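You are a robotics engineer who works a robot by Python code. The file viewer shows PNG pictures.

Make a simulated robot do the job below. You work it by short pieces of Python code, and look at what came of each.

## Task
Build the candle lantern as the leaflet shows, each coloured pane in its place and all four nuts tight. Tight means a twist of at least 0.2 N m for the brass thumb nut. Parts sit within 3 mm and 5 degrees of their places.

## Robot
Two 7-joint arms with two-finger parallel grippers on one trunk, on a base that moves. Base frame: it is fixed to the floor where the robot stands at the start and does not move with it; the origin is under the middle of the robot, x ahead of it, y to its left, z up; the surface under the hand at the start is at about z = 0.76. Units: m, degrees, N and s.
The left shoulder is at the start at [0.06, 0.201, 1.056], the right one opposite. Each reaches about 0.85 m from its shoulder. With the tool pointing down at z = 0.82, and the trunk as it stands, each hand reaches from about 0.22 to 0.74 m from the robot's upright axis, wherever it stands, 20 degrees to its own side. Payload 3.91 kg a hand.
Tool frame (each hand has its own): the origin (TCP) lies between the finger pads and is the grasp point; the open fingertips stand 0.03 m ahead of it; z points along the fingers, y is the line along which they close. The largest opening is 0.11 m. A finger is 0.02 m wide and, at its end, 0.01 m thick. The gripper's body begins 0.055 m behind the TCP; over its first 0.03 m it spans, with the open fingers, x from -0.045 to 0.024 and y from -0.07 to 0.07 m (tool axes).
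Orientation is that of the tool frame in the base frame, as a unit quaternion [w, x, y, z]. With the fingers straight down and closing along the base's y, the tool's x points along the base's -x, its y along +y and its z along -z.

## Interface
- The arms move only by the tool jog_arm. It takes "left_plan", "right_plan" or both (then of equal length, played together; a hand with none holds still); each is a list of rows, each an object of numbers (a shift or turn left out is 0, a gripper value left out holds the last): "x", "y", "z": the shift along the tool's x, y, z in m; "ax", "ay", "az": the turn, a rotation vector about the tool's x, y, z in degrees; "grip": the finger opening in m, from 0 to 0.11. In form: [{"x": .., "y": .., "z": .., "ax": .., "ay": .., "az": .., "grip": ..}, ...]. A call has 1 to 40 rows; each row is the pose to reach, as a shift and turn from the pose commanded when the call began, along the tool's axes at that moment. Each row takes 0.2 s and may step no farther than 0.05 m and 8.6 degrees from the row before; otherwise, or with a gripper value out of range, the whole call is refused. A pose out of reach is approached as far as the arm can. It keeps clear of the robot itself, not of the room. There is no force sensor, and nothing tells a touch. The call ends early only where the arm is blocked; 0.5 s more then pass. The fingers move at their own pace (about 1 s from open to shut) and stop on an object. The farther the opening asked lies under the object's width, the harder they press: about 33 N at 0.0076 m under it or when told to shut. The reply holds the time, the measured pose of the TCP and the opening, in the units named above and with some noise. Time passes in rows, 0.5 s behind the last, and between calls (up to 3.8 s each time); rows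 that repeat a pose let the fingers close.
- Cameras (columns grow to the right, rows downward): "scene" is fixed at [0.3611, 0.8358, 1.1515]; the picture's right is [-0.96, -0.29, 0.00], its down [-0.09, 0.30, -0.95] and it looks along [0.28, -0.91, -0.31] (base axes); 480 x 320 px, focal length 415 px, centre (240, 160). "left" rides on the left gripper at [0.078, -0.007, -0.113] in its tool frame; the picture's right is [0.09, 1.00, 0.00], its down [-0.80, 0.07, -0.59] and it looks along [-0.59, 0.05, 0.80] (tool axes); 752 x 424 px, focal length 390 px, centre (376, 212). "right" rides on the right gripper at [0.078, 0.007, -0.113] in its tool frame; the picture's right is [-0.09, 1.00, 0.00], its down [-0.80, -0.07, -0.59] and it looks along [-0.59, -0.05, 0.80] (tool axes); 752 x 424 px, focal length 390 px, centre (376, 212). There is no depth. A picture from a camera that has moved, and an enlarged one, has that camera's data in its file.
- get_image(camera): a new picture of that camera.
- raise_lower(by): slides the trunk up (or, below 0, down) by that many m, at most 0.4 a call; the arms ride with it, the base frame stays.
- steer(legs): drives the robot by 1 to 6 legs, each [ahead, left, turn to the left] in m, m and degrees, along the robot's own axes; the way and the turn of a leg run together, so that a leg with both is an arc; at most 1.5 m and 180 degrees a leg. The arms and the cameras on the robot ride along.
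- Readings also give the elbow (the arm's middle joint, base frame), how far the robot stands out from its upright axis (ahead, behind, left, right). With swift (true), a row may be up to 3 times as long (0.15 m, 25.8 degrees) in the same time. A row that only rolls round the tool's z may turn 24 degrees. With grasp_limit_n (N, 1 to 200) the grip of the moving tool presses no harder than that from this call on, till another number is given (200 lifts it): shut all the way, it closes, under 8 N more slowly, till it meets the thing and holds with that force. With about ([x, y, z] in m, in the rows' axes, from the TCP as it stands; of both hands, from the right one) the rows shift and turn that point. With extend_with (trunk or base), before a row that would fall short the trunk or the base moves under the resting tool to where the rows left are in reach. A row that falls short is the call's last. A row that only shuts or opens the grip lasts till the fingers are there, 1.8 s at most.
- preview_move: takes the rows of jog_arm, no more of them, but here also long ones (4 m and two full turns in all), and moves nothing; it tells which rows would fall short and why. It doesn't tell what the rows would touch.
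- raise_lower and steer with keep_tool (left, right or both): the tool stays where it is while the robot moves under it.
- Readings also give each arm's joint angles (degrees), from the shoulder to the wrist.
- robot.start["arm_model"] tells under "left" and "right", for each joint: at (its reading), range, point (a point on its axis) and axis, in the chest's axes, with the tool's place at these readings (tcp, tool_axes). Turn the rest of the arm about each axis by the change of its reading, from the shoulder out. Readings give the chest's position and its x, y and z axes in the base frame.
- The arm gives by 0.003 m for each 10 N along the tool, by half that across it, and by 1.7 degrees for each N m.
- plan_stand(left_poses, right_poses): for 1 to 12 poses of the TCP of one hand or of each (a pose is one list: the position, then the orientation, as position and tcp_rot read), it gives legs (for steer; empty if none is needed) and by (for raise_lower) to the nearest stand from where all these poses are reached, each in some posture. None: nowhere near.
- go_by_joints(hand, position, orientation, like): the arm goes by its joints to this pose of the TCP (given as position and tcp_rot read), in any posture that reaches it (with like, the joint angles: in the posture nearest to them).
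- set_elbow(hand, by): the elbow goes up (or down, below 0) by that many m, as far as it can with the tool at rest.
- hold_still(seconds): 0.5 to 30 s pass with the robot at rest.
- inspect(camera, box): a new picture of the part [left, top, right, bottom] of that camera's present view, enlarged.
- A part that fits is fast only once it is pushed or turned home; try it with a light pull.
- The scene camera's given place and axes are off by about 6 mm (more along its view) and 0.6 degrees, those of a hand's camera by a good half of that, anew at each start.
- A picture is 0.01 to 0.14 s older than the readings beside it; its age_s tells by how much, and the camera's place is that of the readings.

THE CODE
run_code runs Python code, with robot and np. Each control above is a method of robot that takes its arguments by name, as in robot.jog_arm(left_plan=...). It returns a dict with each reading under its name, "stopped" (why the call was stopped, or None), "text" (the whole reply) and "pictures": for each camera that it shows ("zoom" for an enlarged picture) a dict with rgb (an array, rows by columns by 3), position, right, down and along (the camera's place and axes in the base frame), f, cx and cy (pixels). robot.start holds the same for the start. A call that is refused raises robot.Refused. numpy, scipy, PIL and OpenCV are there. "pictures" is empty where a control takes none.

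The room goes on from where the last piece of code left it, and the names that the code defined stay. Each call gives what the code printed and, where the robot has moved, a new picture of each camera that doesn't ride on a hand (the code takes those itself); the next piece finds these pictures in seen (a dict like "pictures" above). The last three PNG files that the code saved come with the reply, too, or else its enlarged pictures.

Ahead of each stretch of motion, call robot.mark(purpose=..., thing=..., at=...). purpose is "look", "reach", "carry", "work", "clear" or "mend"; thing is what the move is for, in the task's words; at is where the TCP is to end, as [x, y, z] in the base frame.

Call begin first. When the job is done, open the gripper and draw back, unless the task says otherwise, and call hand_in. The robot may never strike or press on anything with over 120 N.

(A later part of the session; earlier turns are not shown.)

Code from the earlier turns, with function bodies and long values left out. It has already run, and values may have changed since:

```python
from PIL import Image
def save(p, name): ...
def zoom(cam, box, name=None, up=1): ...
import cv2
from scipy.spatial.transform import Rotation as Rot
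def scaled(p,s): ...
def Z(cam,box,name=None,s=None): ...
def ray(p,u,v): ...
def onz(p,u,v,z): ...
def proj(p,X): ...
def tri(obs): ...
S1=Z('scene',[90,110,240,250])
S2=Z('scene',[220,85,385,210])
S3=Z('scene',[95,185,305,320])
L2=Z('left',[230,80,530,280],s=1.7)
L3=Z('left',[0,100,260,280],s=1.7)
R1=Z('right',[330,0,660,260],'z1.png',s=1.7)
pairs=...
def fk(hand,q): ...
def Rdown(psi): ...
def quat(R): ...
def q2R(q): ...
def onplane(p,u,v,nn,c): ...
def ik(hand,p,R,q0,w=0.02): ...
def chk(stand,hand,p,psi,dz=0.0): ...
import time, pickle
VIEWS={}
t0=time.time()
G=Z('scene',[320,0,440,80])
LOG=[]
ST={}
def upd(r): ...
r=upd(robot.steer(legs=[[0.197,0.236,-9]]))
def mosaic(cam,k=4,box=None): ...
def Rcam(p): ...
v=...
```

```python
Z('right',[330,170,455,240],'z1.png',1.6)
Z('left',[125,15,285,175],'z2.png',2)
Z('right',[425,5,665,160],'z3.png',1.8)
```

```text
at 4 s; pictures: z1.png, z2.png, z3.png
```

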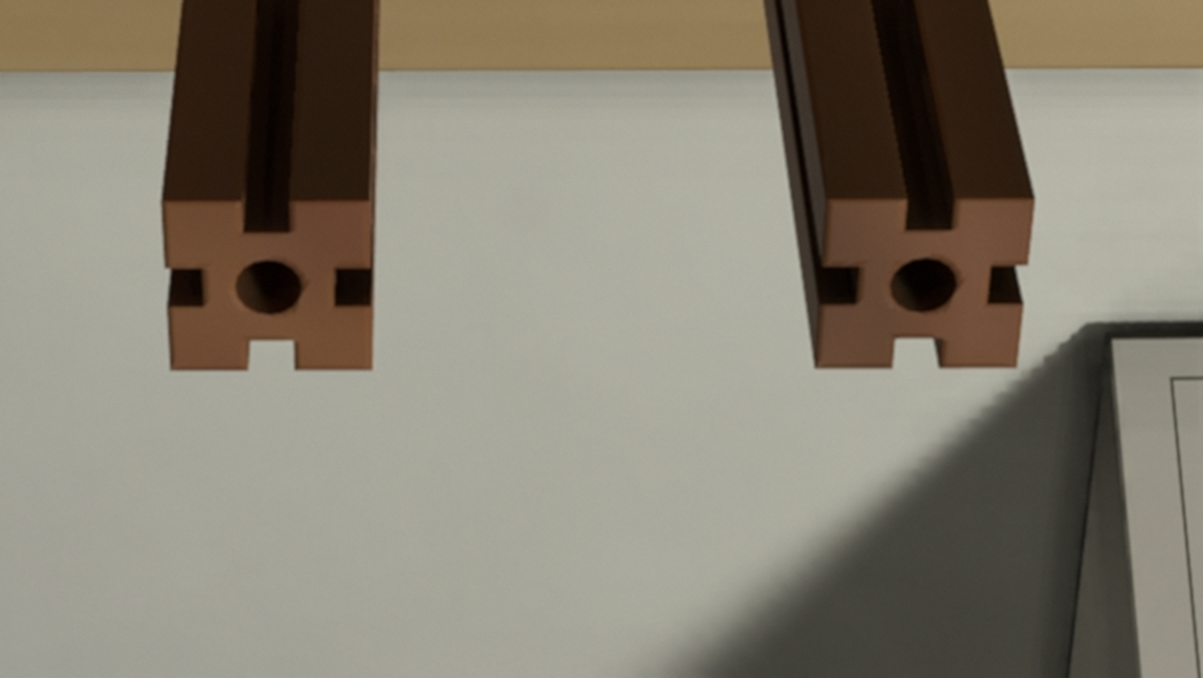

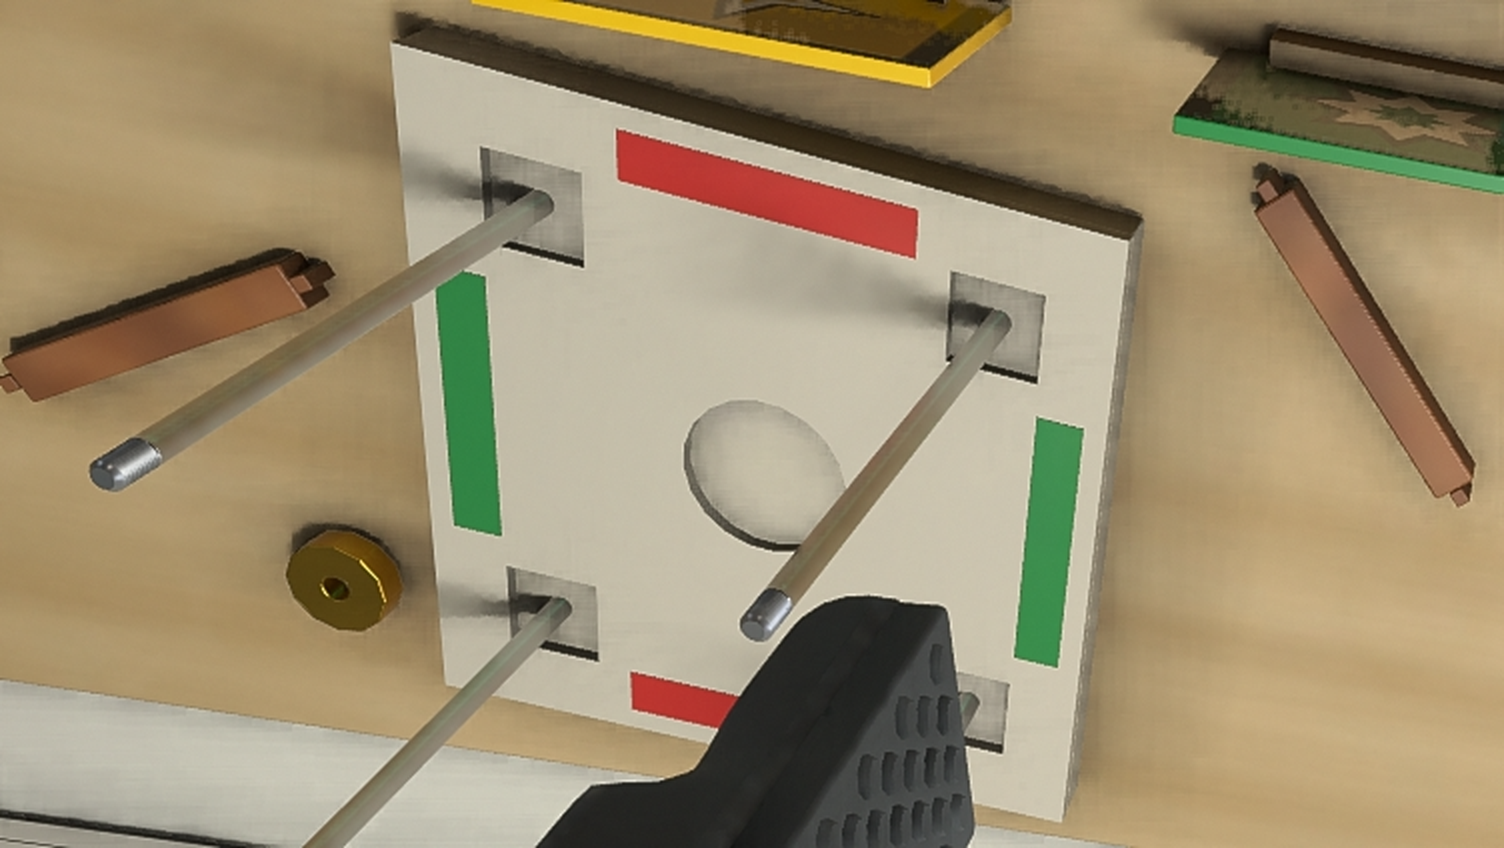

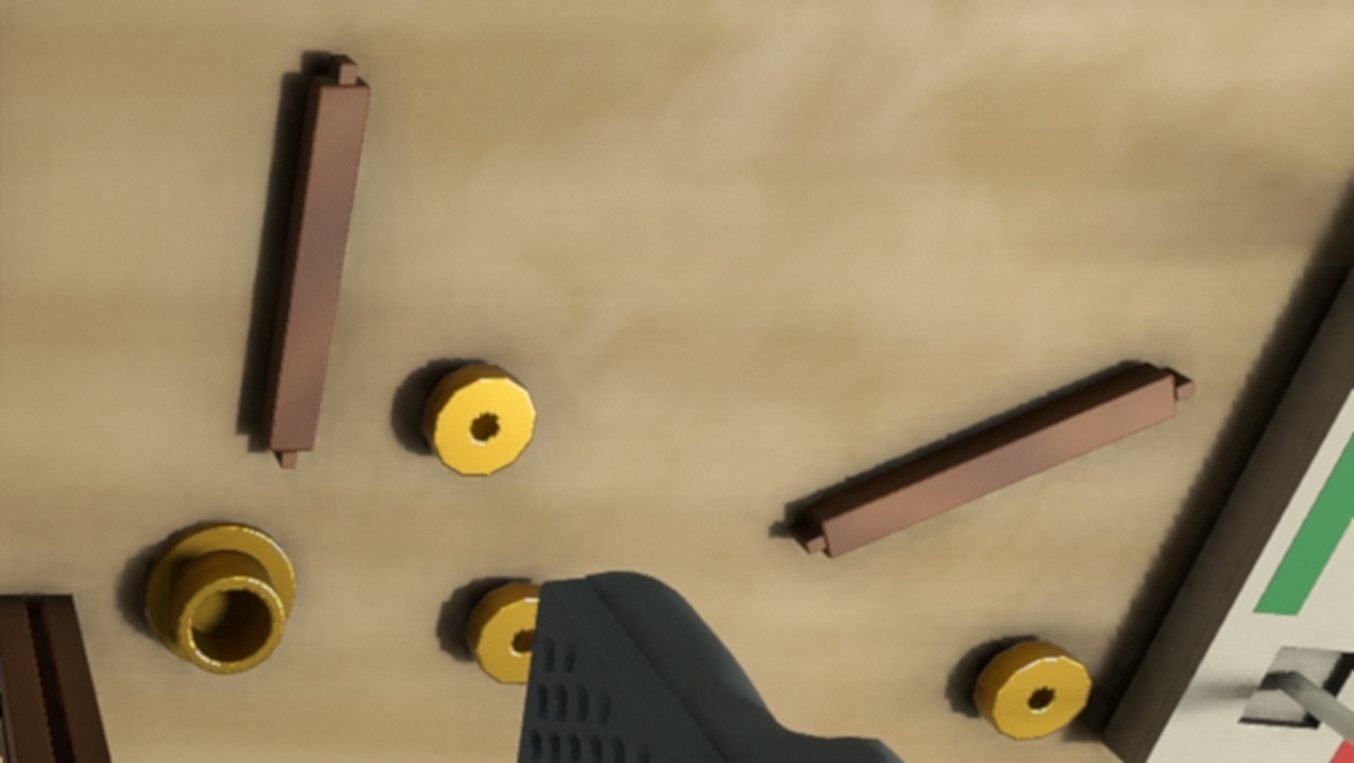

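```python
code=r'''
P={};PRI={};OBJ={};OBS={};PTS=[]
def setp(n,v,sig):
    P[n]=np.array(v,float);PRI[n]=(np.array(v,float),np.ones(len(v))*np.array(sig,float))
def rv(d): return Rot.from_rotvec(np.radians(d)).as_matrix()
def orth(R):
    u,_,vt=np.linalg.svd(R);return u@vt
M0={'left':(np.array([0.078,-0.007,-0.113]),orth(np.array([[0.0885,0.996,0],[-0.801,0.0715,-0.5944],[-0.592,0.0522,0.8042]]).T)),
    'right':(np.array([0.078,0.007,-0.113]),orth(np.array([[-0.0885,0.996,0],[-0.801,-0.0715,-0.5944],[-0.592,-0.0522,0.8042]]).T))}
STATES={}
def newstate():
    k=len(LOG)
    if k not in STATES:
        STATES[k]={h:(np.array(ST[h+'_position']),q2R(ST[h+'_tcp_rot']),ST[h+'_gripper_width']) for h in('left','right')}
    return k
def hp(s,h):
    n='d%s%d'%(h[0],s)
    if n not in P: setp(n,[0]*6,[0.0003]*3+[0.05]*3)
    return n
def hand(s,h):
    d=P[hp(s,h)];t,R,_=STATES[s][h]
    return t+d[:3],rv(d[3:])@R
def campose(vk):
    v=VIEWS[vk];c=v['cam'];m=P[c]
    if c=='scene': return np.array(v['position'])+m[:3],rv(m[3:])@orth(Rcam(v))
    t,R=hand(v['s'],c)
    return t+R@(M0[c][0]+m[:3]),R@rv(m[3:])@M0[c][1]
def cal(vk):
    v=dict(VIEWS[vk]);o,R=campose(vk);v.update(position=o,right=R[:,0],down=R[:,1],along=R[:,2]);return v
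def pj(vk,X):
    v=VIEWS[vk];o,R=campose(vk);Y=(np.atleast_2d(X)-o)@R
    return np.stack([v['cx']+v['f']*Y[:,0]/Y[:,2],v['cy']+v['f']*Y[:,1]/Y[:,2]],1)
def Rz(a): return rv([0,0,a])
def opose(n,s=None):
    o=OBJ[n];p=P[n];R=rv([p[4],p[5],0])@Rz(p[3]);t=p[:3].copy()
    par=o['par']
    if par=='board': t[2]+=P['zb'][0]
    elif par in('left','right'):
        th,Rh=hand(s,par);Rh=Rh@np.diag([-1.,1,-1]);t=th+Rh@t;R=Rh@R
    elif par is not None:
        tb,Rb=opose(par,s);t=tb+Rb@t;R=Rb@R
    return t,R
def deps(vk,n):
    v=VIEWS[vk];d={v['cam']}
    if v['cam']!='scene': d.add(hp(v['s'],v['cam']))
    d.add('sh_'+OBJ[n]['type'])
    while True:
        d.add(n);par=OBJ[n]['par']
        if par=='board': d.add('zb');break
        if par in('left','right'): d.add(hp(v['s'],par));break
        if par is None: break
        n=par
    return d
def seg(a,b): return [0,*a,*b,0]
def circ(c,r): return [1,*c,*c,r]
def cyl(a,b,r): return [2,*a,*b,r]
def poly(pts): return [seg(pts[i],pts[(i+1)%len(pts)]) for i in range(len(pts))]
def rect(x0,x1,y0,y1,z): return poly([(x0,y0,z),(x1,y0,z),(x1,y1,z),(x0,y1,z)])
def vert(x0,x1,y0,y1,z0,z1): return [seg((x,y,z0),(x,y,z1)) for x in(x0,x1) for y in(y0,y1)]
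def r4(L):
    out=[]
    for c,s in((1,0),(0,1),(-1,0),(0,-1)):
        for e in L: out.append([e[0],c*e[1]-s*e[2],s*e[1]+c*e[2],e[3],c*e[4]-s*e[5],s*e[4]+c*e[5],e[6],e[7]])
    return out
def geom(ty):
    s=P['sh_'+ty]
    if ty=='base':  # origin: centre of the top face
        hb,a,hp_,rr,d1,d2,hl,r,hr=s
        L=r4([seg((hb,-hb,0),(hb,hb,0))]+rect(d1,d2,-hl,hl,0)+rect(a-hp_,a+hp_,a-hp_,a+hp_,0)+[cyl((a,a,0.01),(a,a,hr-0.003),r),circ((a,a,hr),r-0.0008)])+[circ((0,0,0),rr)]
        O=[('b',(0,0,-0.011),(hb,hb,0.011))]+[('c',(x*a,y*a,hr/2),(r,hr/2)) for x in(-1,1) for y in(-1,1)]
    if ty=='post':
        h,g,d,rb,H=s
        L=r4([seg((h,-h,H),(h,-g,H)),seg((h,g,H),(h,h,H)),seg((h,-g,H),(h-d,-g,H)),seg((h,g,H),(h-d,g,H)),seg((h-d,-g,H),(h-d,g,H)),seg((h,h,0),(h,h,H)),seg((h,-h,0),(h,-g,0)),seg((h,g,0),(h,h,0))])+[circ((0,0,H),rb)]
        O=[('b',(0,0,H/2),(h,h,H/2))]
    if ty=='pane': # long axis = local x
        w,t,H=s;L=rect(-w,w,-t,t,H)+vert(-w,w,-t,t,0,H)+[seg((x,-t,0),(x,t,0)) for x in(-w,w)];O=[('b',(0,0,H/2),(w,t,H/2))]
    if ty=='rail':
        l,w,H,lt,wt=s
        L=[seg((-l,y,H),(l,y,H)) for y in(-w,w)]
        for k in(-1,1): L+=[seg((k*l,-w,H),(k*l,-wt,H)),seg((k*l,w,H),(k*l,wt,H)),seg((k*lt,-wt,H),(k*lt,wt,H))]+[seg((k*l,y,H),(k*lt,y,H)) for y in(-wt,wt)]
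        O=[('b',(0,0,H/2),(l,w,H/2)),('b',(0,0,H/2),(lt,wt,H/2))]
    if ty=='nut':
        r,rb,H=s;L=[circ((0,0,H),r),circ((0,0,H),rb),cyl((0,0,0),(0,0,H),r)];O=[('c',(0,0,H/2),(r,H/2))]
    if ty=='cup':
        rf,hf,r,rb,H=s;L=[circ((0,0,hf),rf),circ((0,0,H),r),circ((0,0,H),rb),cyl((0,0,hf),(0,0,H),r)];O=[('c',(0,0,hf/2),(rf,hf/2)),('c',(0,0,H/2),(r,H/2))]
    if ty=='candle':
        r,H=s;L=[cyl((0,0,0),(0,0,H-0.003),r),circ((0,0,H),r-0.001)];O=[('c',(0,0,H/2),(r,H/2))]
    if ty=='roof':
        h,t,a,rh,rc,ri,H=s
        L=r4([seg((h,-h,t),(h,h,t)),circ((a,a,t),rh),seg((h,h,0),(h,h,t))])+[circ((0,0,H),rc),circ((0,0,H),ri),cyl((0,0,t),(0,0,H),rc)]
        O=[('b',(0,0,t/2),(h,h,t/2)),('c',(0,0,H/2),(rc,H/2))]
    return np.array(L,float),O
def addobj(n,ty,par,pose,sig):
    OBJ[n]={'type':ty,'par':par};setp(n,pose,sig)
def wpt(n,x,s=None):
    t,R=opose(n,s);return t+np.asarray(x)@R.T
def occl(o,X,t,R,O,eps=0.0004):
    oo=(o-t)@R;D=(X-t)@R-oo;hit=np.zeros(len(X),bool)
    with np.errstate(all='ignore'):
      for k,c,h in O:
        q=oo-np.array(c)
        if k=='b':
            h=np.array(h)-eps;t1=(-h-q)/D;t2=(h-q)/D
            lo=np.minimum(t1,t2).max(1);hi=np.maximum(t1,t2).min(1)
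        else:
            r=h[0]-eps;hz=h[1]-eps
            a=D[:,0]**2+D[:,1]**2;b=q[0]*D[:,0]+q[1]*D[:,1];cc=q[0]**2+q[1]**2-r*r;ds=b*b-a*cc
            sq=np.sqrt(np.maximum(ds,0));t1=(-hz-q[2])/D[:,2];t2=(hz-q[2])/D[:,2]
            lo=np.maximum((-b-sq)/a,np.minimum(t1,t2));hi=np.minimum((-b+sq)/a,np.maximum(t1,t2));hi[ds<0]=-1
        hit|=(lo<hi)&(lo<1)&(hi>0)
    return hit
def handocc(g):
    O=[('b',(0,0,-0.075),(0.026,0.071,0.021))]
    for k in(-1,1): O+=[('b',(0,k*(g/2+0.006),0.015),(0.0115,0.007,0.017)),('b',(0,k*(g/2+0.010),-0.028),(0.0125,0.011,0.034))]
    return O
def samples(vk,n,step=8,only=None):
    v=VIEWS[vk];s=v['s'];L,_=geom(OBJ[n]['type']);t,R=opose(n,s);o,Rc=campose(vk);ol=(o-t)@R
    sc=v['f']/np.linalg.norm(ol);I=[];T=[];U=[];TG=[]
    for i,e in enumerate(L):
        if only is not None and i not in only: continue
        A,B,r=e[1:4],e[4:7],e[7]
        if e[0]==1:
            m=int(np.clip(2*np.pi*r*sc/step,10,48));a=np.arange(m)*2*np.pi/m
            I+=[i]*m;T+=[0]*m;U+=list(np.c_[np.cos(a),np.sin(a),0*a]);TG+=list(np.c_[-np.sin(a),np.cos(a),0*a])
        else:
            ln=np.linalg.norm(B-A);m=int(np.clip(ln*sc/step,1,16));tt=(np.arange(m)+1)/(m+1)
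            us=[np.zeros(3)]
            if e[0]==2:
                d=(ol-A)*[1,1,0];dd=np.linalg.norm(d);d/=dd;p=np.array([-d[1],d[0],0]);c=min(r/dd,1)
                us=[c*d+k*np.sqrt(1-c*c)*p for k in(-1,1)]
            for u in us: I+=[i]*m;T+=list(tt);U+=[u]*m;TG+=[(B-A)/ln]*m
    I=np.array(I);T=np.array(T);U=np.array(U);TG=np.array(TG)
    X=(L[I,1:4]*(1-T[:,None])+L[I,4:7]*T[:,None]+L[I,7:8]*U)@R.T+t
    ok=((X-o)@Rc[:,2])>0.02
    for m in v['objs']:
        tm,Rm=opose(m,s);ok&=~occl(o,X,tm,Rm,geom(OBJ[m]['type'])[1],0.0004 if m==n else -0.0007)
    for h in('left','right'):
        th,Rh=hand(s,h);ok&=~occl(o,X,th,Rh,handocc(STATES[s][h][2]),0)
    u=pj(vk,X);d=pj(vk,X+TG@R.T*1e-4)-u;d/=np.linalg.norm(d,axis=1)[:,None]+1e-12
    H,W=v['rgb'].shape[:2];ok&=(u[:,0]>15)&(u[:,0]<W-15)&(u[:,1]>15)&(u[:,1]<H-15)
    if 'box' in v:
        b=np.array(v['box'])*v['k'];ok&=(u[:,0]>b[0])&(u[:,0]<b[2])&(u[:,1]>b[1])&(u[:,1]<b[3])
    return I[ok],T[ok],U[ok],u[ok],d[ok]
def assoc(vk,n,w=6,thr=3.0,only=None):
    I,T,U,u,d=samples(vk,n,only=only)
    if len(I)==0: OBS.pop((vk,n),None);return 0
    nn=np.c_[-d[:,1],d[:,0]];ss=np.arange(-w-3,w+3.01,0.5);im=VIEWS[vk]['rgb'];prof=0
    for k in(-3,-1.5,0,1.5,3):
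        mx=(u[:,0:1]+nn[:,0:1]*ss+d[:,0:1]*k-0.5).astype(np.float32);my=(u[:,1:2]+nn[:,1:2]*ss+d[:,1:2]*k-0.5).astype(np.float32)
        prof=prof+cv2.remap(im,mx,my,cv2.INTER_LINEAR).astype(np.float32)/5
    from scipy.ndimage import gaussian_filter1d
    g=np.linalg.norm(gaussian_filter1d(prof,2,axis=1,order=1),axis=2)*2
    pk=np.zeros_like(g,bool);pk[:,1:-1]=(g[:,1:-1]>=g[:,:-2])&(g[:,1:-1]>g[:,2:]);pk&=np.abs(ss)<=w
    j=np.argmax(g*pk*np.exp(-0.5*(ss/(0.7*w))**2),1);ar=np.arange(len(j));ok=pk[ar,j]&(g[ar,j]>thr);j=np.clip(j,1,len(ss)-2)
    a,b,c=g[ar,j-1],g[ar,j],g[ar,j+1];off=ss[j]+0.25*(a-c)/(a-2*b+c-1e-9)
    OBS[(vk,n)]=(I[ok],T[ok],U[ok],(u+nn*off[:,None])[ok],nn[ok]);return int(ok.sum())
def resid(key):
    vk,n=key[:2];s=VIEWS[vk]['s']
    if len(key)==3:
        _,_,fn,uv,sg=PTS[key[2]];return (pj(vk,wpt(n,fn(P['sh_'+OBJ[n]['type']]),s))[0]-uv)/sg
    I,T,U,u,nn=OBS[key];L,_=geom(OBJ[n]['type'])
    X=wpt(n,L[I,1:4]*(1-T[:,None])+L[I,4:7]*T[:,None]+L[I,7:8]*U,s)
    return ((pj(vk,X)-u)*nn).sum(1)/1.5
def solve(free=None,keys=None,it=5,pts=False,verbose=False):
    global COV
    if keys is None: keys=list(OBS)
    keys=[k for k in keys if len(k)==3 or (k in OBS and len(OBS[k][0]))]
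    if pts: keys=keys+[(p[0],p[1],i) for i,p in enumerate(PTS)]
    D={k:deps(k[0],k[1]) for k in keys};names=sorted(set().union(*D.values()))
    if free is not None: names=[n for n in names if (free(n) if callable(free) else n in free)]
    ix={};N=0
    for n in names: ix[n]=N;N+=len(P[n])
    for _ in range(it):
        H=np.zeros((N,N));g=np.zeros(N)
        for n in names:
            mu,sg=PRI[n];i=ix[n]+np.arange(len(mu));H[i,i]+=1;g[i]+=(P[n]-mu)/sg
        for k in keys:
            r=resid(k);cols=[];J=[]
            for n in D[k]:
                if n not in ix: continue
                for j in range(len(P[n])):
                    sg=PRI[n][1][j]
                    if sg<2e-6: continue
                    e=sg*1e-3;P[n][j]+=e;J.append((resid(k)-r)/1e-3);P[n][j]-=e;cols.append(ix[n]+j)
            if not cols: continue
            J=np.array(J).T;w=1/(1+(r/(1.0 if len(k)==2 else 3))**2)
            H[np.ix_(cols,cols)]+=J.T@(J*w[:,None]);g[cols]+=J.T@(w*r)
        dx=-np.linalg.solve(H,g)
        for n in names: P[n]+=dx[ix[n]:ix[n]+len(P[n])]*PRI[n][1]
    C=np.sqrt(np.diag(np.linalg.inv(H)));COV={n:C[ix[n]:ix[n]+len(P[n])]*PRI[n][1] for n in names}
def report(keys=None):
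    out={}
    for k in (keys or OBS):
        if k in OBS and len(OBS[k][0]): r=resid(k)*1.5;out.setdefault(k[0],[]).append('%s:%d/%.1f'%(k[1],len(r),np.median(np.abs(r))))
    for k,v in out.items(): print(k,' '.join(v))
def show(vk,box=None,objs=None,name='z1.png',W=1300,pad=40,obs=False,gam=1.0):
    v=VIEWS[vk];objs=objs if objs is not None else v['objs'];S=[samples(vk,n,step=5) for n in objs]
    if box is None:
        u=np.vstack([s[3] for s in S]);box=[u[:,0].min()-pad,u[:,1].min()-pad,u[:,0].max()+pad,u[:,1].max()+pad]
    else: box=np.array(box)*v['k']
    x0,y0,x1,y1=[int(b) for b in box];x0=max(x0,0);y0=max(y0,0);im=v['rgb'][y0:y1,x0:x1]
    s=min(W/im.shape[1],0.7*W/im.shape[0]);im=cv2.resize(im,None,fx=s,fy=s,interpolation=cv2.INTER_CUBIC if s>1 else cv2.INTER_AREA)
    if gam!=1: im=(255*(im/255.)**gam).astype(np.uint8)
    for I,T,U,u,d in S:
        for a,b in zip(u,d):
            p=(a-[x0,y0])*s-0.5;cv2.line(im,tuple(((p-b*3)*16).astype(int).tolist()),tuple(((p+b*3)*16).astype(int).tolist()),(0,255,255),1,cv2.LINE_AA,4)
    Image.fromarray(im).save(name)
    q=cal(vk);q.update(f=v['f']*s,cx=(v['cx']-x0)*s,cy=(v['cy']-y0)*s,rgb=im,x0=x0,y0=y0,sc=s);return q
'''
open('ba.py','w').write(code);exec(code)
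for c in('left','right'): setp(c,[0]*6,[0.003]*3+[0.4]*3)
setp('scene',[0]*6,[0.008]*3+[0.7]*3);setp('zb',[0.775],[0.01])
setp('sh_base',[0.077,0.054,0.0115,0.019,0.06,0.072,0.03,0.003,0.165],[.005,.003,.001,.002,.005,.005,.005,.0005,.02])
setp('sh_post',[0.011,0.0025,0.004,0.0035,0.15],[.001,.0005,.001,.0005,.02])
setp('sh_pane',[0.046,0.0018,0.069],[.002,.0005,.005]);setp('sh_rail',[0.042,0.005,0.012,0.046,0.002],[.002,.001,.003,.002,.0005])
setp('sh_nut',[0.012,0.003,0.012],[.002,.0005,.003]);setp('sh_cup',[0.018,0.004,0.013,0.01,0.028],[.002,.002,.002,.002,.005])
setp('sh_candle',[0.0095,0.08],[.002,.01]);setp('sh_roof',[0.073,0.008,0.054,0.0035,0.024,0.02,0.036],[.005,.003,.003,.001,.003,.003,.008])
FL=[0.03,0.03,1e-6,20,1e-6,1e-6];RD=[0.03,0.03,1e-6,1e-6,1e-6,1e-6]
addobj('base','base','board',[0.72,0.157,0.025,-20,0,0],[0.03,0.03,0.01,10,1e-6,1e-6])
for i,(x,y) in enumerate([(0.66,-0.23),(0.642,-0.30),(0.625,-0.37),(0.607,-0.44)]): addobj('post%d'%(i+1),'post','board',[x,y,0,-14.5,0,0],FL)
for n,(x,y) in dict(Y1=(.474,.232),B1=(.52,.22),B2=(.565,.209),Y2=(.611,.198),G1=(.51,.371),R1=(.557,.359),R2=(.603,.348),G2=(.649,.336)).items(): addobj(n,'pane','board',[x,y,0,75.5,0,0],[0.03,0.03,1e-6,10,0.3,0.3])
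for n,(x,y) in dict(nutA=(.69,-.11),nutB=(.628,-.11),nutC=(.37,-.05),nutD=(.75,.03)).items(): addobj(n,'nut','board',[x,y,0,0,0,0],RD)
addobj('cup','cup','board',[.66,-.175,0,0,0,0],RD);addobj('candle','candle','board',[.487,-.404,0,0,0,0],[0.03,0.03,0.002,1e-6,1,1])
addobj('roof','roof','board',[.488,-.303,0,-14.5,0,0],FL)
for n,(x,y,a) in dict(rail1=(.58,-.15,-14),rail2=(.34,-.35,70),rail3=(.645,.02,-65),rail4=(.70,.34,20)).items(): addobj(n,'rail','board',[x,y,0,a,0,0],[0.03,0.03,1e-6,40,1e-6,1e-6])
ACT=list(OBJ)
STATES[1]={h:(np.array(robot.start[h+'_position']),q2R(robot.start[h+'_tcp_rot']),0.11) for h in('left','right')}
s1=newstate()
for k in VIEWS: VIEWS[k]['s']=1 if k[1]=='0' else s1;VIEWS[k]['objs']=list(ACT)
VIEWS['S0']['box']=[80,80,400,320]
def pt(vk,n,fn,u,v,src=2,sg=3):
    V=VIEWS[vk]
    if isinstance(src,dict):
        if 'x0' in src: uv=np.array([u/src['sc']+src['x0'],v/src['sc']+src['y0']])
        else: uv=np.array([V['cx']+(u-src['cx'])*V['f']/src['f'],V['cy']+(v-src['cy'])*V['f']/src['f']])
    else: uv=np.array([u,v])*src
    PTS.append((vk,n,fn,uv,sg))
bc=lambda x,y:(lambda s:(x*s[0],y*s[0],0)); rt=lambda x,y:(lambda s:(x*s[1],y*s[1],s[8])); pc=lambda x,y:(lambda s:(x*s[1],y*s[1],0))
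sx=lambda k,i,y:(lambda s:(k*s[i],y*s[6],0)); sy=lambda k,i,x:(lambda s:(x*s[6],k*s[i],0)); top=lambda i:(lambda s:(0,0,s[i]))
pe=lambda k:(lambda s:(k*s[0],0,s[2])); re_=lambda k:(lambda s:(k*s[3],0,s[2])); rh=lambda x,y:(lambda s:(x*s[2],y*s[2],s[1])); rc=lambda x,y:(lambda s:(x*s[0],y*s[0],s[1]))
for fn,u,v in [(bc(-1,-1),275,47),(bc(-1,1),553,120),(bc(1,1),527,340),(sx(-1,5,-1),359,79),(sx(-1,5,1),473,109),(sx(-1,4,1),472,127),(sx(-1,4,-1),359,97),(sy(1,4,-1),518,188),(sy(1,5,-1),535,192),(sy(1,5,1),526,282),(sy(1,4,1),509,278),(sy(-1,4,1),315,232),(sy(-1,5,1),297,228),(rt(-1,-1),166,209),(rt(-1,1),411,266),(rt(1,-1),202,397)]: pt('L1','base',fn,u,v)
for n,fn,u,v in [('nutA',top(2),28,194),('nutD',top(2),253,251),('Y2',pe(-1),304,27),('Y2',pe(1),477,59),('G2',pe(-1),570,77),('G2',pe(1),731,106),('rail3',re_(1),126,175),('rail3',re_(-1),243,141),('rail4',re_(-1),600,103),('rail4',re_(1),678,219)]: pt('L1',n,fn,u,v)
for n,fn,u,v in [('base',bc(-1,-1),1422,57),('base',bc(1,-1),1279,326),('base',sy(-1,5,-1),1386,149),('base',sy(-1,4,-1),1404,151),('base',sy(-1,4,1),1342,260),('base',sy(-1,5,1),1325,258),('nutB',top(2),1012,183),('nutD',top(2),1238,293),('cup',top(4),908,263),('post1',top(4),851,398),('post2',top(4),716,398),('post3',top(4),580,398),('roof',rh(1,-1),578,114),('roof',rh(1,1),765,114),('roof',rc(1,-1),550,147),('roof',rc(1,1),797,147),('candle',top(1),456,92),('rail1',re_(-1),957,38),('rail1',re_(1),932,199),('rail3',re_(1),1143,233),('rail3',re_(-1),1300,167)]: pt('R1',n,fn,u,v)
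for fn,u,v in [(bc(1,1),253,587),(sx(1,5,1),386,542),(sx(1,5,-1),533,478),(sx(1,4,-1),550,485),(sx(1,4,1),403,549),(sy(1,5,1),362,618),(sy(1,4,1),386,606),(sy(1,4,-1),529,664),(sy(1,5,-1),503,678),(rt(1,1),332,89),(rt(-1,1),569,145),(rt(1,-1),586,30),(rt(-1,-1),817,72)]: pt('S0','base',fn,u,v,S1)
pt('S0','nutD',top(2),703,440,S1)
for k,(a,b) in pairs.items():
    e=pe(-1 if k[2]=='a' else 1);pt('S0',k[:2],e,*a,S3);pt('L0',k[:2],e,*b,L2)
pt('S0','G1',pe(1),689,582,S3)
for n,fn,u,v in [('nutA',top(2),100,543),('nutB',top(2),255,554),('nutC',top(2),922,698),('cup',top(4),224,471),('post1',top(4),262,134),('post2',top(4),341,107),('post3',top(4),414,84),('post4',top(4),481,62),('candle',top(1),715,266),('roof',rh(1,1),510,482),('roof',rh(-1,1),750,527),('roof',rh(-1,-1),840,457),('roof',rh(1,-1),612,418),('roof',top(6),680,408),('rail2',re_(1),981,474),('rail2',re_(-1),1051,424)]: pt('S0',n,fn,u,v,S2)
for n,fn,u,v in [('roof',rh(-1,1),837,273),('roof',rh(-1,-1),558,228),('roof',rh(1,-1),483,481),('roof',rc(-1,1),909,229),('roof',rc(-1,-1),520,163),('roof',rc(1,-1),429,511),('candle',top(1),402,492),('roof',top(6),665,413),('rail2',re_(1),627,37)]: pt('R0',n,fn,u,v,R1)
for n,fn,u,v in [('nutB',top(2),436,401),('cup',top(4),253,477),('rail1',re_(-1),270,158),('rail1',re_(1),298,387)]: pt('L0',n,fn,u,v,L3)
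t0=time.time();solve(keys=[],pts=True,it=10);print(time.time()-t0)
for i,p in enumerate(PTS):
    r=resid((p[0],p[1],i))*p[4]
    if np.abs(r).max()>4: print(i,p[0],p[1],r)
for n in P: print(n,P[n])
```

```text
5.779919147491455
23 L1 rail3 [-0.4658 -4.59  ]
26 R1 base [ 8.3728 -0.1581]
46 R1 rail3 [-1.3523  5.3711]
48 S0 base [-4.1506 -1.5704]
left [ 0.0024 -0.0004 -0.0001 -0.1073  0.0862  0.0231]
right [-0.      0.0016 -0.0013 -0.1699  0.0927  0.1646]
scene [ 0.001  -0.0048 -0.0053  0.2841  0.0581  0.6362]
zb [0.7684]
sh_base [0.0845 0.0548 0.0115 0.019  0.0673 0.0785 0.0348 0.003  0.1721]
sh_post [0.011  0.0025 0.004  0.0035 0.1578]
sh_pane [0.0466 0.0018 0.0687]
sh_rail [0.042  0.005  0.0117 0.0463 0.002 ]
sh_nut [0.012  0.003  0.0142]
sh_cup [0.018 0.004 0.013 0.01  0.023]
sh_candle [0.0095 0.0755]
sh_roof [0.0743 0.008  0.0549 0.0035 0.024  0.02   0.0351]
base [  0.7291   0.158    0.0227 -19.1128   0.       0.    ]
post1 [  0.6734  -0.2389   0.     -14.5      0.       0.    ]
post2 [  0.6564  -0.3061   0.     -14.5      0.       0.    ]
post3 [  0.639   -0.3737   0.     -14.5      0.       0.    ]
post4 [  0.6221  -0.4427   0.     -14.5      0.       0.    ]
Y1 [ 0.4786  0.2327  0.     76.0297  0.0699 -0.0169]
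B1 [ 0.5249  0.2211  0.     76.1823  0.0249 -0.0056]
B2 [ 0.5713  0.2094  0.     76.4029  0.0449 -0.0101]
Y2 [ 0.6176  0.1978  0.     75.929  -0.0042  0.0018]
G1 [ 0.5137  0.3735  0.     76.1161  0.0184 -0.0042]
R1 [ 0.5603  0.3616  0.     76.1873  0.0136 -0.003 ]
R2 [ 0.6067  0.3503  0.     76.2375  0.0592 -0.0141]
G2 [ 0.6532  0.3385  0.     76.2731  0.0649 -0.0154]
nutA [ 0.7021 -0.1096  0.      0.      0.      0.    ]
nutB [ 0.6403 -0.1178  0.      0.      0.      0.    ]
nutC [ 0.38   -0.0494  0.      0.      0.      0.    ]
nutD [0.7544 0.0263 0.     0.     0.     0.    ]
cup [ 0.6736 -0.1872  0.      0.      0.      0.    ]
candle [ 0.4992 -0.3999 -0.0002  0.     -0.006   0.018 ]
roof [  0.4983  -0.2956   0.     -14.2957   0.       0.    ]
rail1 [  0.5951  -0.1544   0.     -14.7129   0.       0.    ]
rail2 [ 0.3554 -0.3597  0.     72.4523  0.      0.    ]
rail3 [  0.6857   0.0089   0.     -78.588    0.       0.    ]
rail4 [ 0.712   0.3168  0.     26.4331  0.      0.    ]
dl3 [-0.0001  0.     -0.      0.001   0.0188 -0.0023]
dr3 [ 0.0001 -0.      0.     -0.0024 -0.0111 -0.009 ]
dl1 [ 0.0001  0.      0.      0.0038 -0.0187  0.0021]
dr1 [-0.0001  0.     -0.      0.0025  0.0133  0.0058]
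at 4 s; pictures: none, as the robot has not moved
```

```python
def refit(vks,objs=None,ws=(8,5,4),free=None,allobs=True,it=3,pts=False):
    for w in ws:
        keys=[]
        for vk in vks:
            for n in (objs or VIEWS[vk]['objs']):
                if n in VIEWS[vk]['objs']: assoc(vk,n,w);keys.append((vk,n))
        solve(free=free,keys=None if allobs else keys,it=it,pts=pts)
    return keys
t0=time.time()
# first the shapes with wide search, cameras held
refit(list(VIEWS),ws=(10,7),free=lambda n:n.startswith('sh_') or n in OBJ)
refit(list(VIEWS),ws=(6,4,4));print(time.time()-t0)
report()
for n in P: print(n,P[n])
show('L1',[0,0,400,215],name='z1.png');show('R1',[200,0,752,220],name='z2.png');show('S0',[95,85,385,300],name='z3.png')
```

```text
14.086406946182251
L0 base:133/0.1 post1:28/0.3 Y1:83/0.1 B1:83/0.1 B2:83/0.2 Y2:80/0.2 G1:64/0.5 R1:83/0.2 R2:83/0.1 G2:81/0.2 nutB:20/0.6 nutC:13/0.4 cup:72/0.5 roof:2/0.0 rail1:42/0.7 rail3:9/0.2 rail4:13/0.1
R0 post3:13/0.3 post4:18/0.3 candle:56/0.3 roof:140/0.1 rail1:6/0.2 rail2:20/0.2 rail3:3/1.1
S0 base:470/0.2 post1:89/0.1 post2:94/0.3 post3:94/0.2 post4:79/0.2 Y1:83/0.1 B1:71/0.1 B2:65/0.2 Y2:60/0.3 G1:75/0.2 R1:79/0.4 R2:77/0.3 G2:76/0.3 nutA:40/0.3 nutB:40/0.4 nutC:43/0.4 nutD:40/0.4 cup:75/0.5 candle:39/0.2 roof:189/0.2 rail1:42/0.5 rail2:42/0.3 rail3:42/0.3 rail4:21/0.2
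L1 base:409/0.2 Y2:79/0.1 R2:17/0.9 G2:82/0.3 nutA:35/0.4 nutD:37/0.5 rail3:42/0.2 rail4:42/0.2
R1 base:217/0.3 post1:106/0.2 post2:106/0.3 post3:106/0.2 post4:32/0.3 nutB:48/1.1 nutD:41/0.6 cup:101/0.4 candle:53/0.4 roof:122/0.2 rail1:42/0.5 rail3:42/0.2
left [ 0.0031 -0.0003  0.0009 -0.0455 -0.1925  0.0749]
right [ 0.0001  0.0021 -0.0018 -0.1765  0.0033  0.242 ]
scene [ 0.0025 -0.0077 -0.0034  0.3283  0.0684  0.6488]
zb [0.7701]
sh_base [0.0848 0.0548 0.0114 0.0203 0.0669 0.0789 0.0349 0.0029 0.1721]
sh_post [0.0109 0.0024 0.0039 0.0034 0.1575]
sh_pane [0.0467 0.0018 0.0694]
sh_rail [0.0421 0.0058 0.0115 0.0467 0.0019]
sh_nut [0.0124 0.0032 0.014 ]
sh_cup [0.0198 0.0051 0.0137 0.0104 0.0229]
sh_candle [0.01   0.0748]
sh_roof [0.0748 0.0078 0.0548 0.0038 0.0248 0.0197 0.0358]
base [  0.7298   0.1571   0.0229 -19.2533   0.       0.    ]
post1 [  0.6741  -0.2384   0.     -14.0678   0.       0.    ]
post2 [  0.657   -0.306    0.     -14.7836   0.       0.    ]
post3 [  0.6399  -0.3738   0.     -14.269    0.       0.    ]
post4 [  0.6228  -0.4415   0.     -14.589    0.       0.    ]
Y1 [ 0.4793  0.2325  0.     75.8481 -0.0625  0.0094]
B1 [ 0.5256  0.2207  0.     75.8685 -0.0344  0.0492]
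B2 [ 0.5721  0.209   0.     75.863  -0.0356  0.028 ]
Y2 [ 0.6185  0.1973  0.     75.88   -0.0557 -0.0274]
G1 [ 0.5146  0.3727  0.     75.858  -0.0522  0.0854]
R1 [ 0.561   0.361   0.     75.868  -0.0182  0.0401]
R2 [ 0.6074  0.3492  0.     75.9049 -0.0151  0.0403]
G2 [ 0.6538  0.3376  0.     75.9317  0.0464  0.0876]
nutA [ 0.7034 -0.1105  0.      0.      0.      0.    ]
nutB [ 0.6414 -0.1178  0.      0.      0.      0.    ]
nutC [ 0.3813 -0.0491  0.      0.      0.      0.    ]
nutD [0.7557 0.0253 0.     0.     0.     0.    ]
cup [ 0.6749 -0.187   0.      0.      0.      0.    ]
candle [ 0.4995 -0.4002 -0.0002  0.     -0.3089  0.1473]
roof [  0.4991  -0.2952   0.     -14.5488   0.       0.    ]
rail1 [  0.5959  -0.1541   0.     -14.8487   0.       0.    ]
rail2 [ 0.3563 -0.3597  0.     72.7075  0.      0.    ]
rail3 [  0.686    0.0086   0.     -77.4306   0.       0.    ]
rail4 [ 0.7121  0.3169  0.     24.6591  0.      0.    ]
dl3 [-0.0003 -0.0001  0.     -0.0549  0.0719  0.039 ]
dr3 [ 0.0003  0.0001 -0.0001 -0.0217  0.0008 -0.0027]
dl1 [ 0.0003  0.0001 -0.      0.0663 -0.0675 -0.0401]
dr1 [-0.0003 -0.0001  0.0001  0.0232  0.0033 -0.0018]
at 4 s; pictures: z1.png, z2.png, z3.png
```

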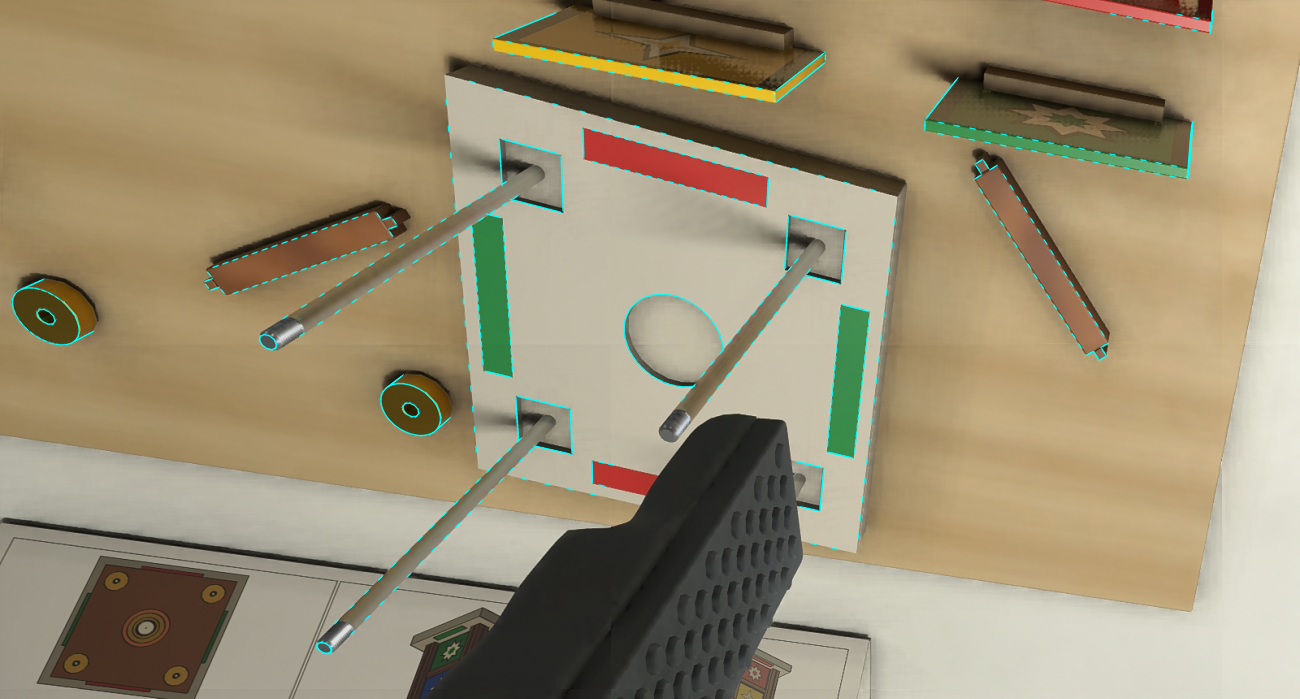

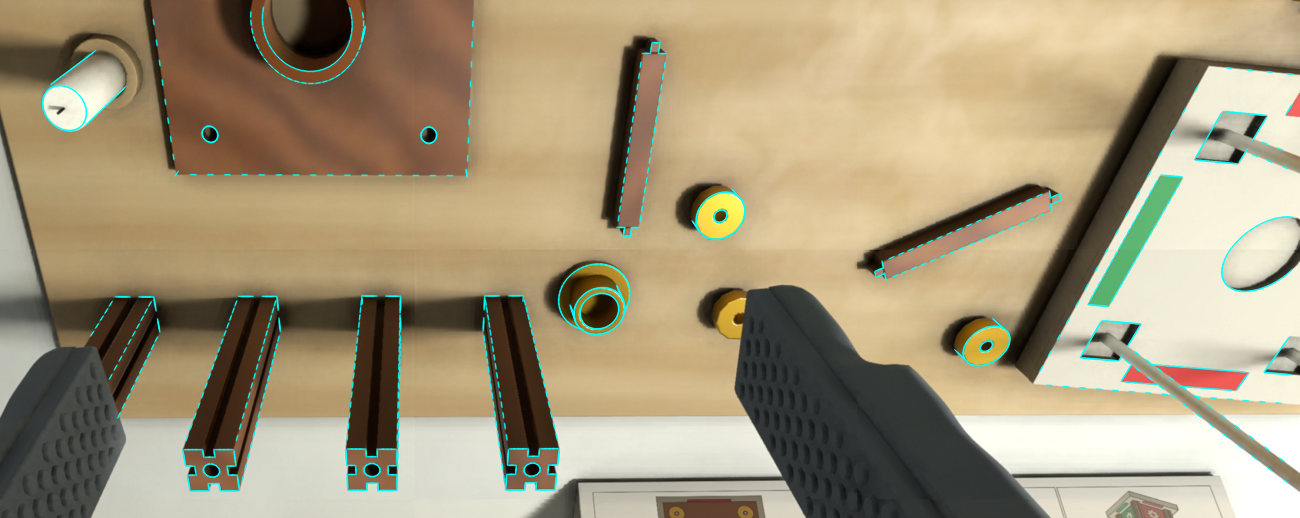

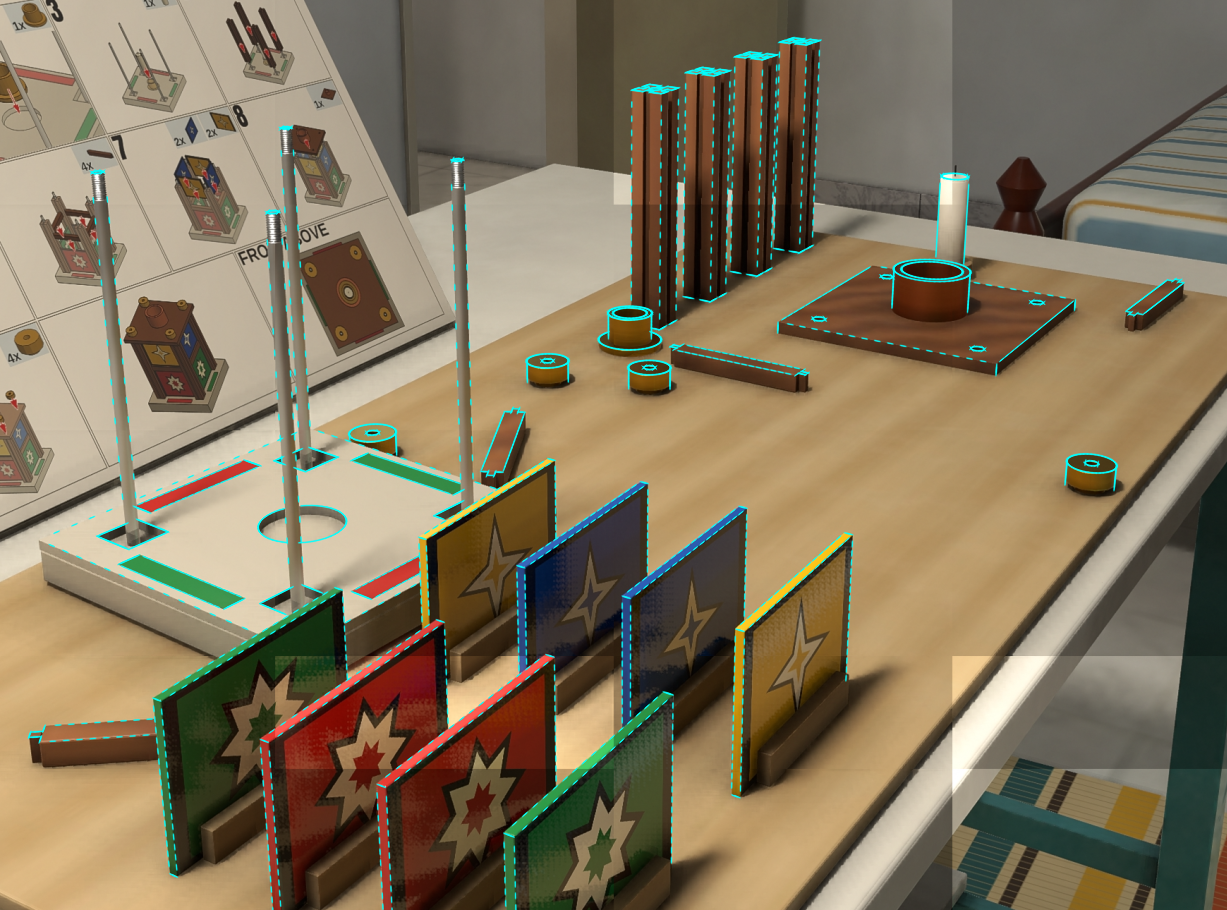

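```python
for h in 'lr':
    PRI['d%s1'%h]=(np.zeros(6),np.array([0.001]*3+[0.12]*3))
PRI['sh_base'][0][:2]=[0.085,0.055];PRI['sh_base'][1][:2]=5e-6
P['sh_base'][:2]=[0.085,0.055]
solve(it=4)
for n in ['left','right','scene','zb','base','dl1','dr1','dl3','dr3']+[k for k in P if k[:3]=='sh_']: print(n,P[n],COV[n])
def crop(vk,box,name=None,W=1200,gam=1.0,marks=None):
    v=VIEWS[vk];x0,y0,x1,y1=[int(b*v['k']) for b in box];im=v['rgb'][max(0,y0):y1,max(0,x0):x1];x0=max(0,x0);y0=max(0,y0)
    s=min(W/im.shape[1],0.7*W/im.shape[0]);im=cv2.resize(im,None,fx=s,fy=s,interpolation=cv2.INTER_CUBIC if s>1 else cv2.INTER_AREA)
    im=(255*(im/255.)**gam).astype(np.uint8)
    q=cal(vk);q.update(f=v['f']*s,cx=(v['cx']-x0)*s,cy=(v['cy']-y0)*s,rgb=im,x0=x0,y0=y0,sc=s)
    if marks is not None:
        for u in proj(q,np.array(marks)): cv2.drawMarker(im,(int(u[0]),int(u[1])),(0,255,255),cv2.MARKER_CROSS,9,1)
    if name: Image.fromarray(im).save(name)
    return q
t,R=hand(3,'right')
mk=[t+R@np.array([x,y,z]) for x in(-0.01,0.01) for y in(-0.055,0.055) for z in(0.03,0.015,0,-0.015)]
FA=crop('R1',[150,135,290,275],'z1.png',gam=0.6,marks=mk);FB=crop('R1',[490,110,630,250],'z2.png',gam=0.6,marks=mk)
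```

```text
left [ 0.0038  0.001   0.0007  0.0076 -0.1527  0.0663] [0.0021 0.0019 0.002  0.0543 0.0545 0.139 ]
right [ 0.0005  0.0016 -0.0017 -0.162   0.0055  0.2664] [0.0019 0.0019 0.002  0.0504 0.0554 0.1386]
scene [ 0.002  -0.005  -0.0036  0.3295  0.065   0.6252] [0.0028 0.0019 0.002  0.0156 0.017  0.1327]
zb [0.7688] [0.002]
base [  0.7301   0.1577   0.023  -19.2754   0.       0.    ] [0.0019 0.0018 0.0001 0.1343 0.     0.    ]
dl1 [ 0.     -0.0001 -0.0003  0.1137 -0.1228 -0.0809] [0.0006 0.0006 0.0004 0.0552 0.0627 0.0506]
dr1 [-0.0013 -0.0006  0.0001  0.0533 -0.0159 -0.0005] [0.0006 0.0006 0.0004 0.0622 0.0701 0.0562]
dl3 [-0.      0.      0.     -0.0175  0.0196  0.0125] [0.0003 0.0003 0.0003 0.0462 0.0464 0.046 ]
dr3 [ 0.0001  0.0001  0.     -0.007   0.0043 -0.0047] [0.0003 0.0003 0.0003 0.0464 0.0467 0.0462]
sh_base [0.085  0.055  0.0115 0.0204 0.0671 0.0791 0.035  0.0029 0.1726] [0.     0.     0.     0.0001 0.0001 0.0001 0.0001 0.     0.0001]
sh_post [0.0109 0.0024 0.0039 0.0034 0.1579] [0.     0.0001 0.0001 0.0001 0.0001]
sh_pane [0.0468 0.0018 0.0696] [0.     0.     0.0002]
sh_rail [0.0422 0.0058 0.0115 0.0468 0.0019] [0.0001 0.     0.0001 0.0001 0.0001]
sh_nut [0.0125 0.0032 0.014 ] [0.     0.0001 0.0001]
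sh_cup [0.0199 0.0051 0.0138 0.0105 0.023 ] [0.0001 0.0002 0.0001 0.0001 0.0002]
sh_candle [0.01  0.075] [0.    0.002]
sh_roof [0.075  0.0078 0.055  0.0038 0.0249 0.0198 0.0359] [0.0001 0.0001 0.0001 0.0001 0.0001 0.0001 0.0002]
at 4 s; pictures: z1.png, z2.png
```

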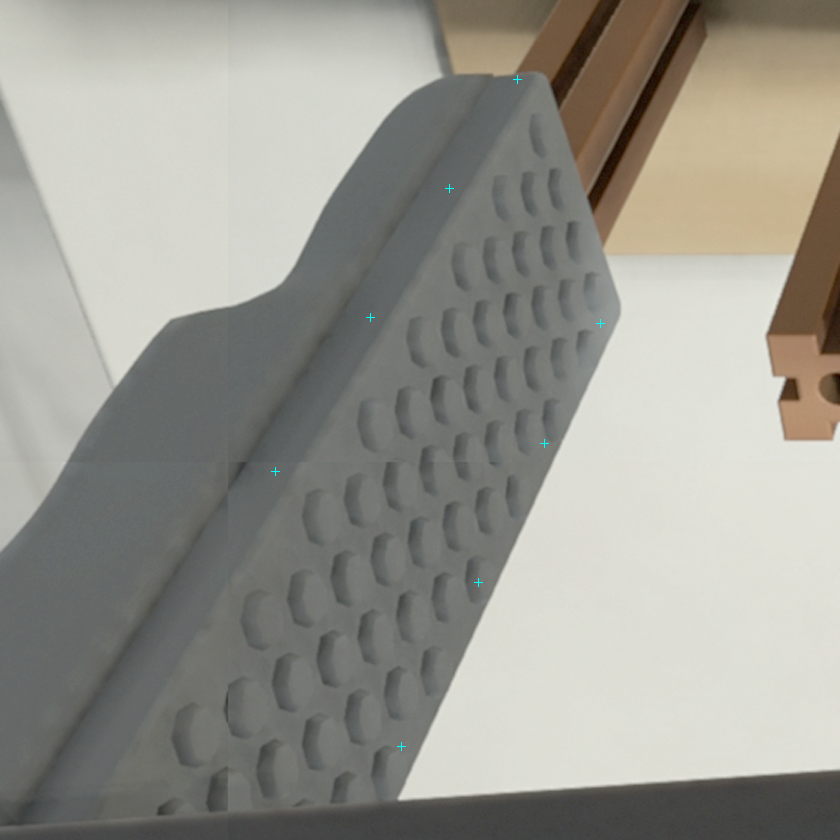

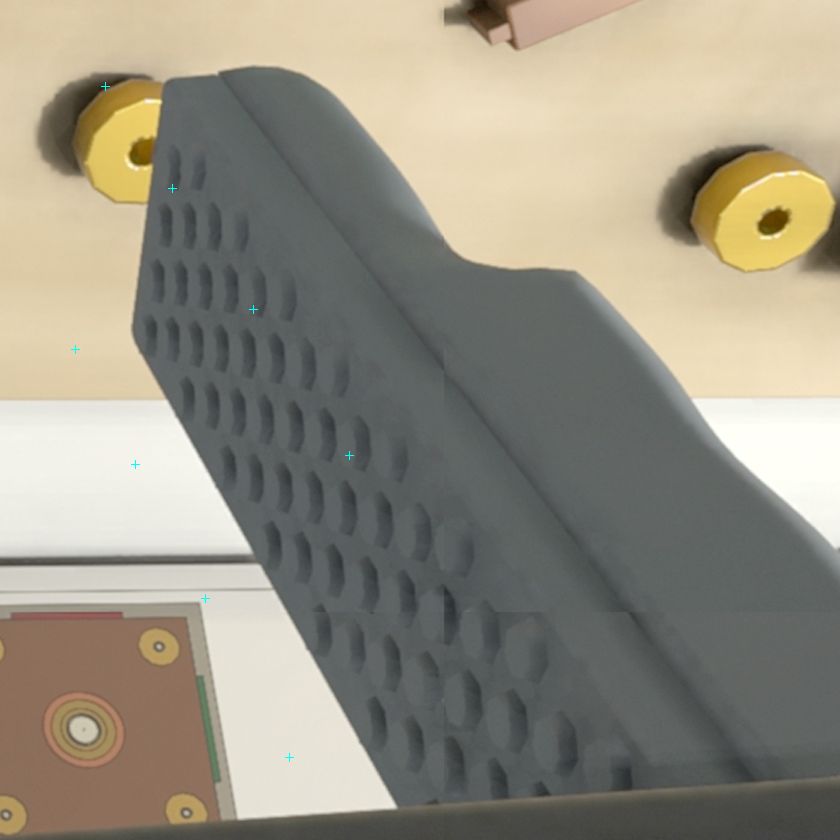

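```python
setp('sh_fing',[0.01,0.03,0.0],[0.0005,0.0005,0.0004])
for h in('left','right'): addobj('f'+h,'fing',h,[0]*6,[1e-6]*6)
def fc(x,y,g): return lambda s:(-x*s[0],y*(g/2+s[2]),-s[1])   # x,y: signs in tool axes
PTS_old=PTS;PTS=[]
pt('R1','fright',fc(1,-1,.11),544,71,FA,1.5);pt('R1','fright',fc(-1,-1,.11),624,311,FA,1.5)
pt('R1','fright',fc(1,1,.11),164,79,FB,1.5);pt('R1','fright',fc(-1,1,.11),131,332,FB,1.5)
t,R=hand(3,'left')
mk=[t+R@np.array([x,y,z]) for x in(-0.01,0.01) for y in(-0.055,0.055) for z in(0.03,0.015,0,-0.015)]
FC=crop('L1',[140,115,280,255],'z1.png',gam=0.6,marks=mk);FD=crop('L1',[480,140,620,280],'z2.png',gam=0.6,marks=mk)
```

```text
at 4 s; pictures: z1.png, z2.png
```

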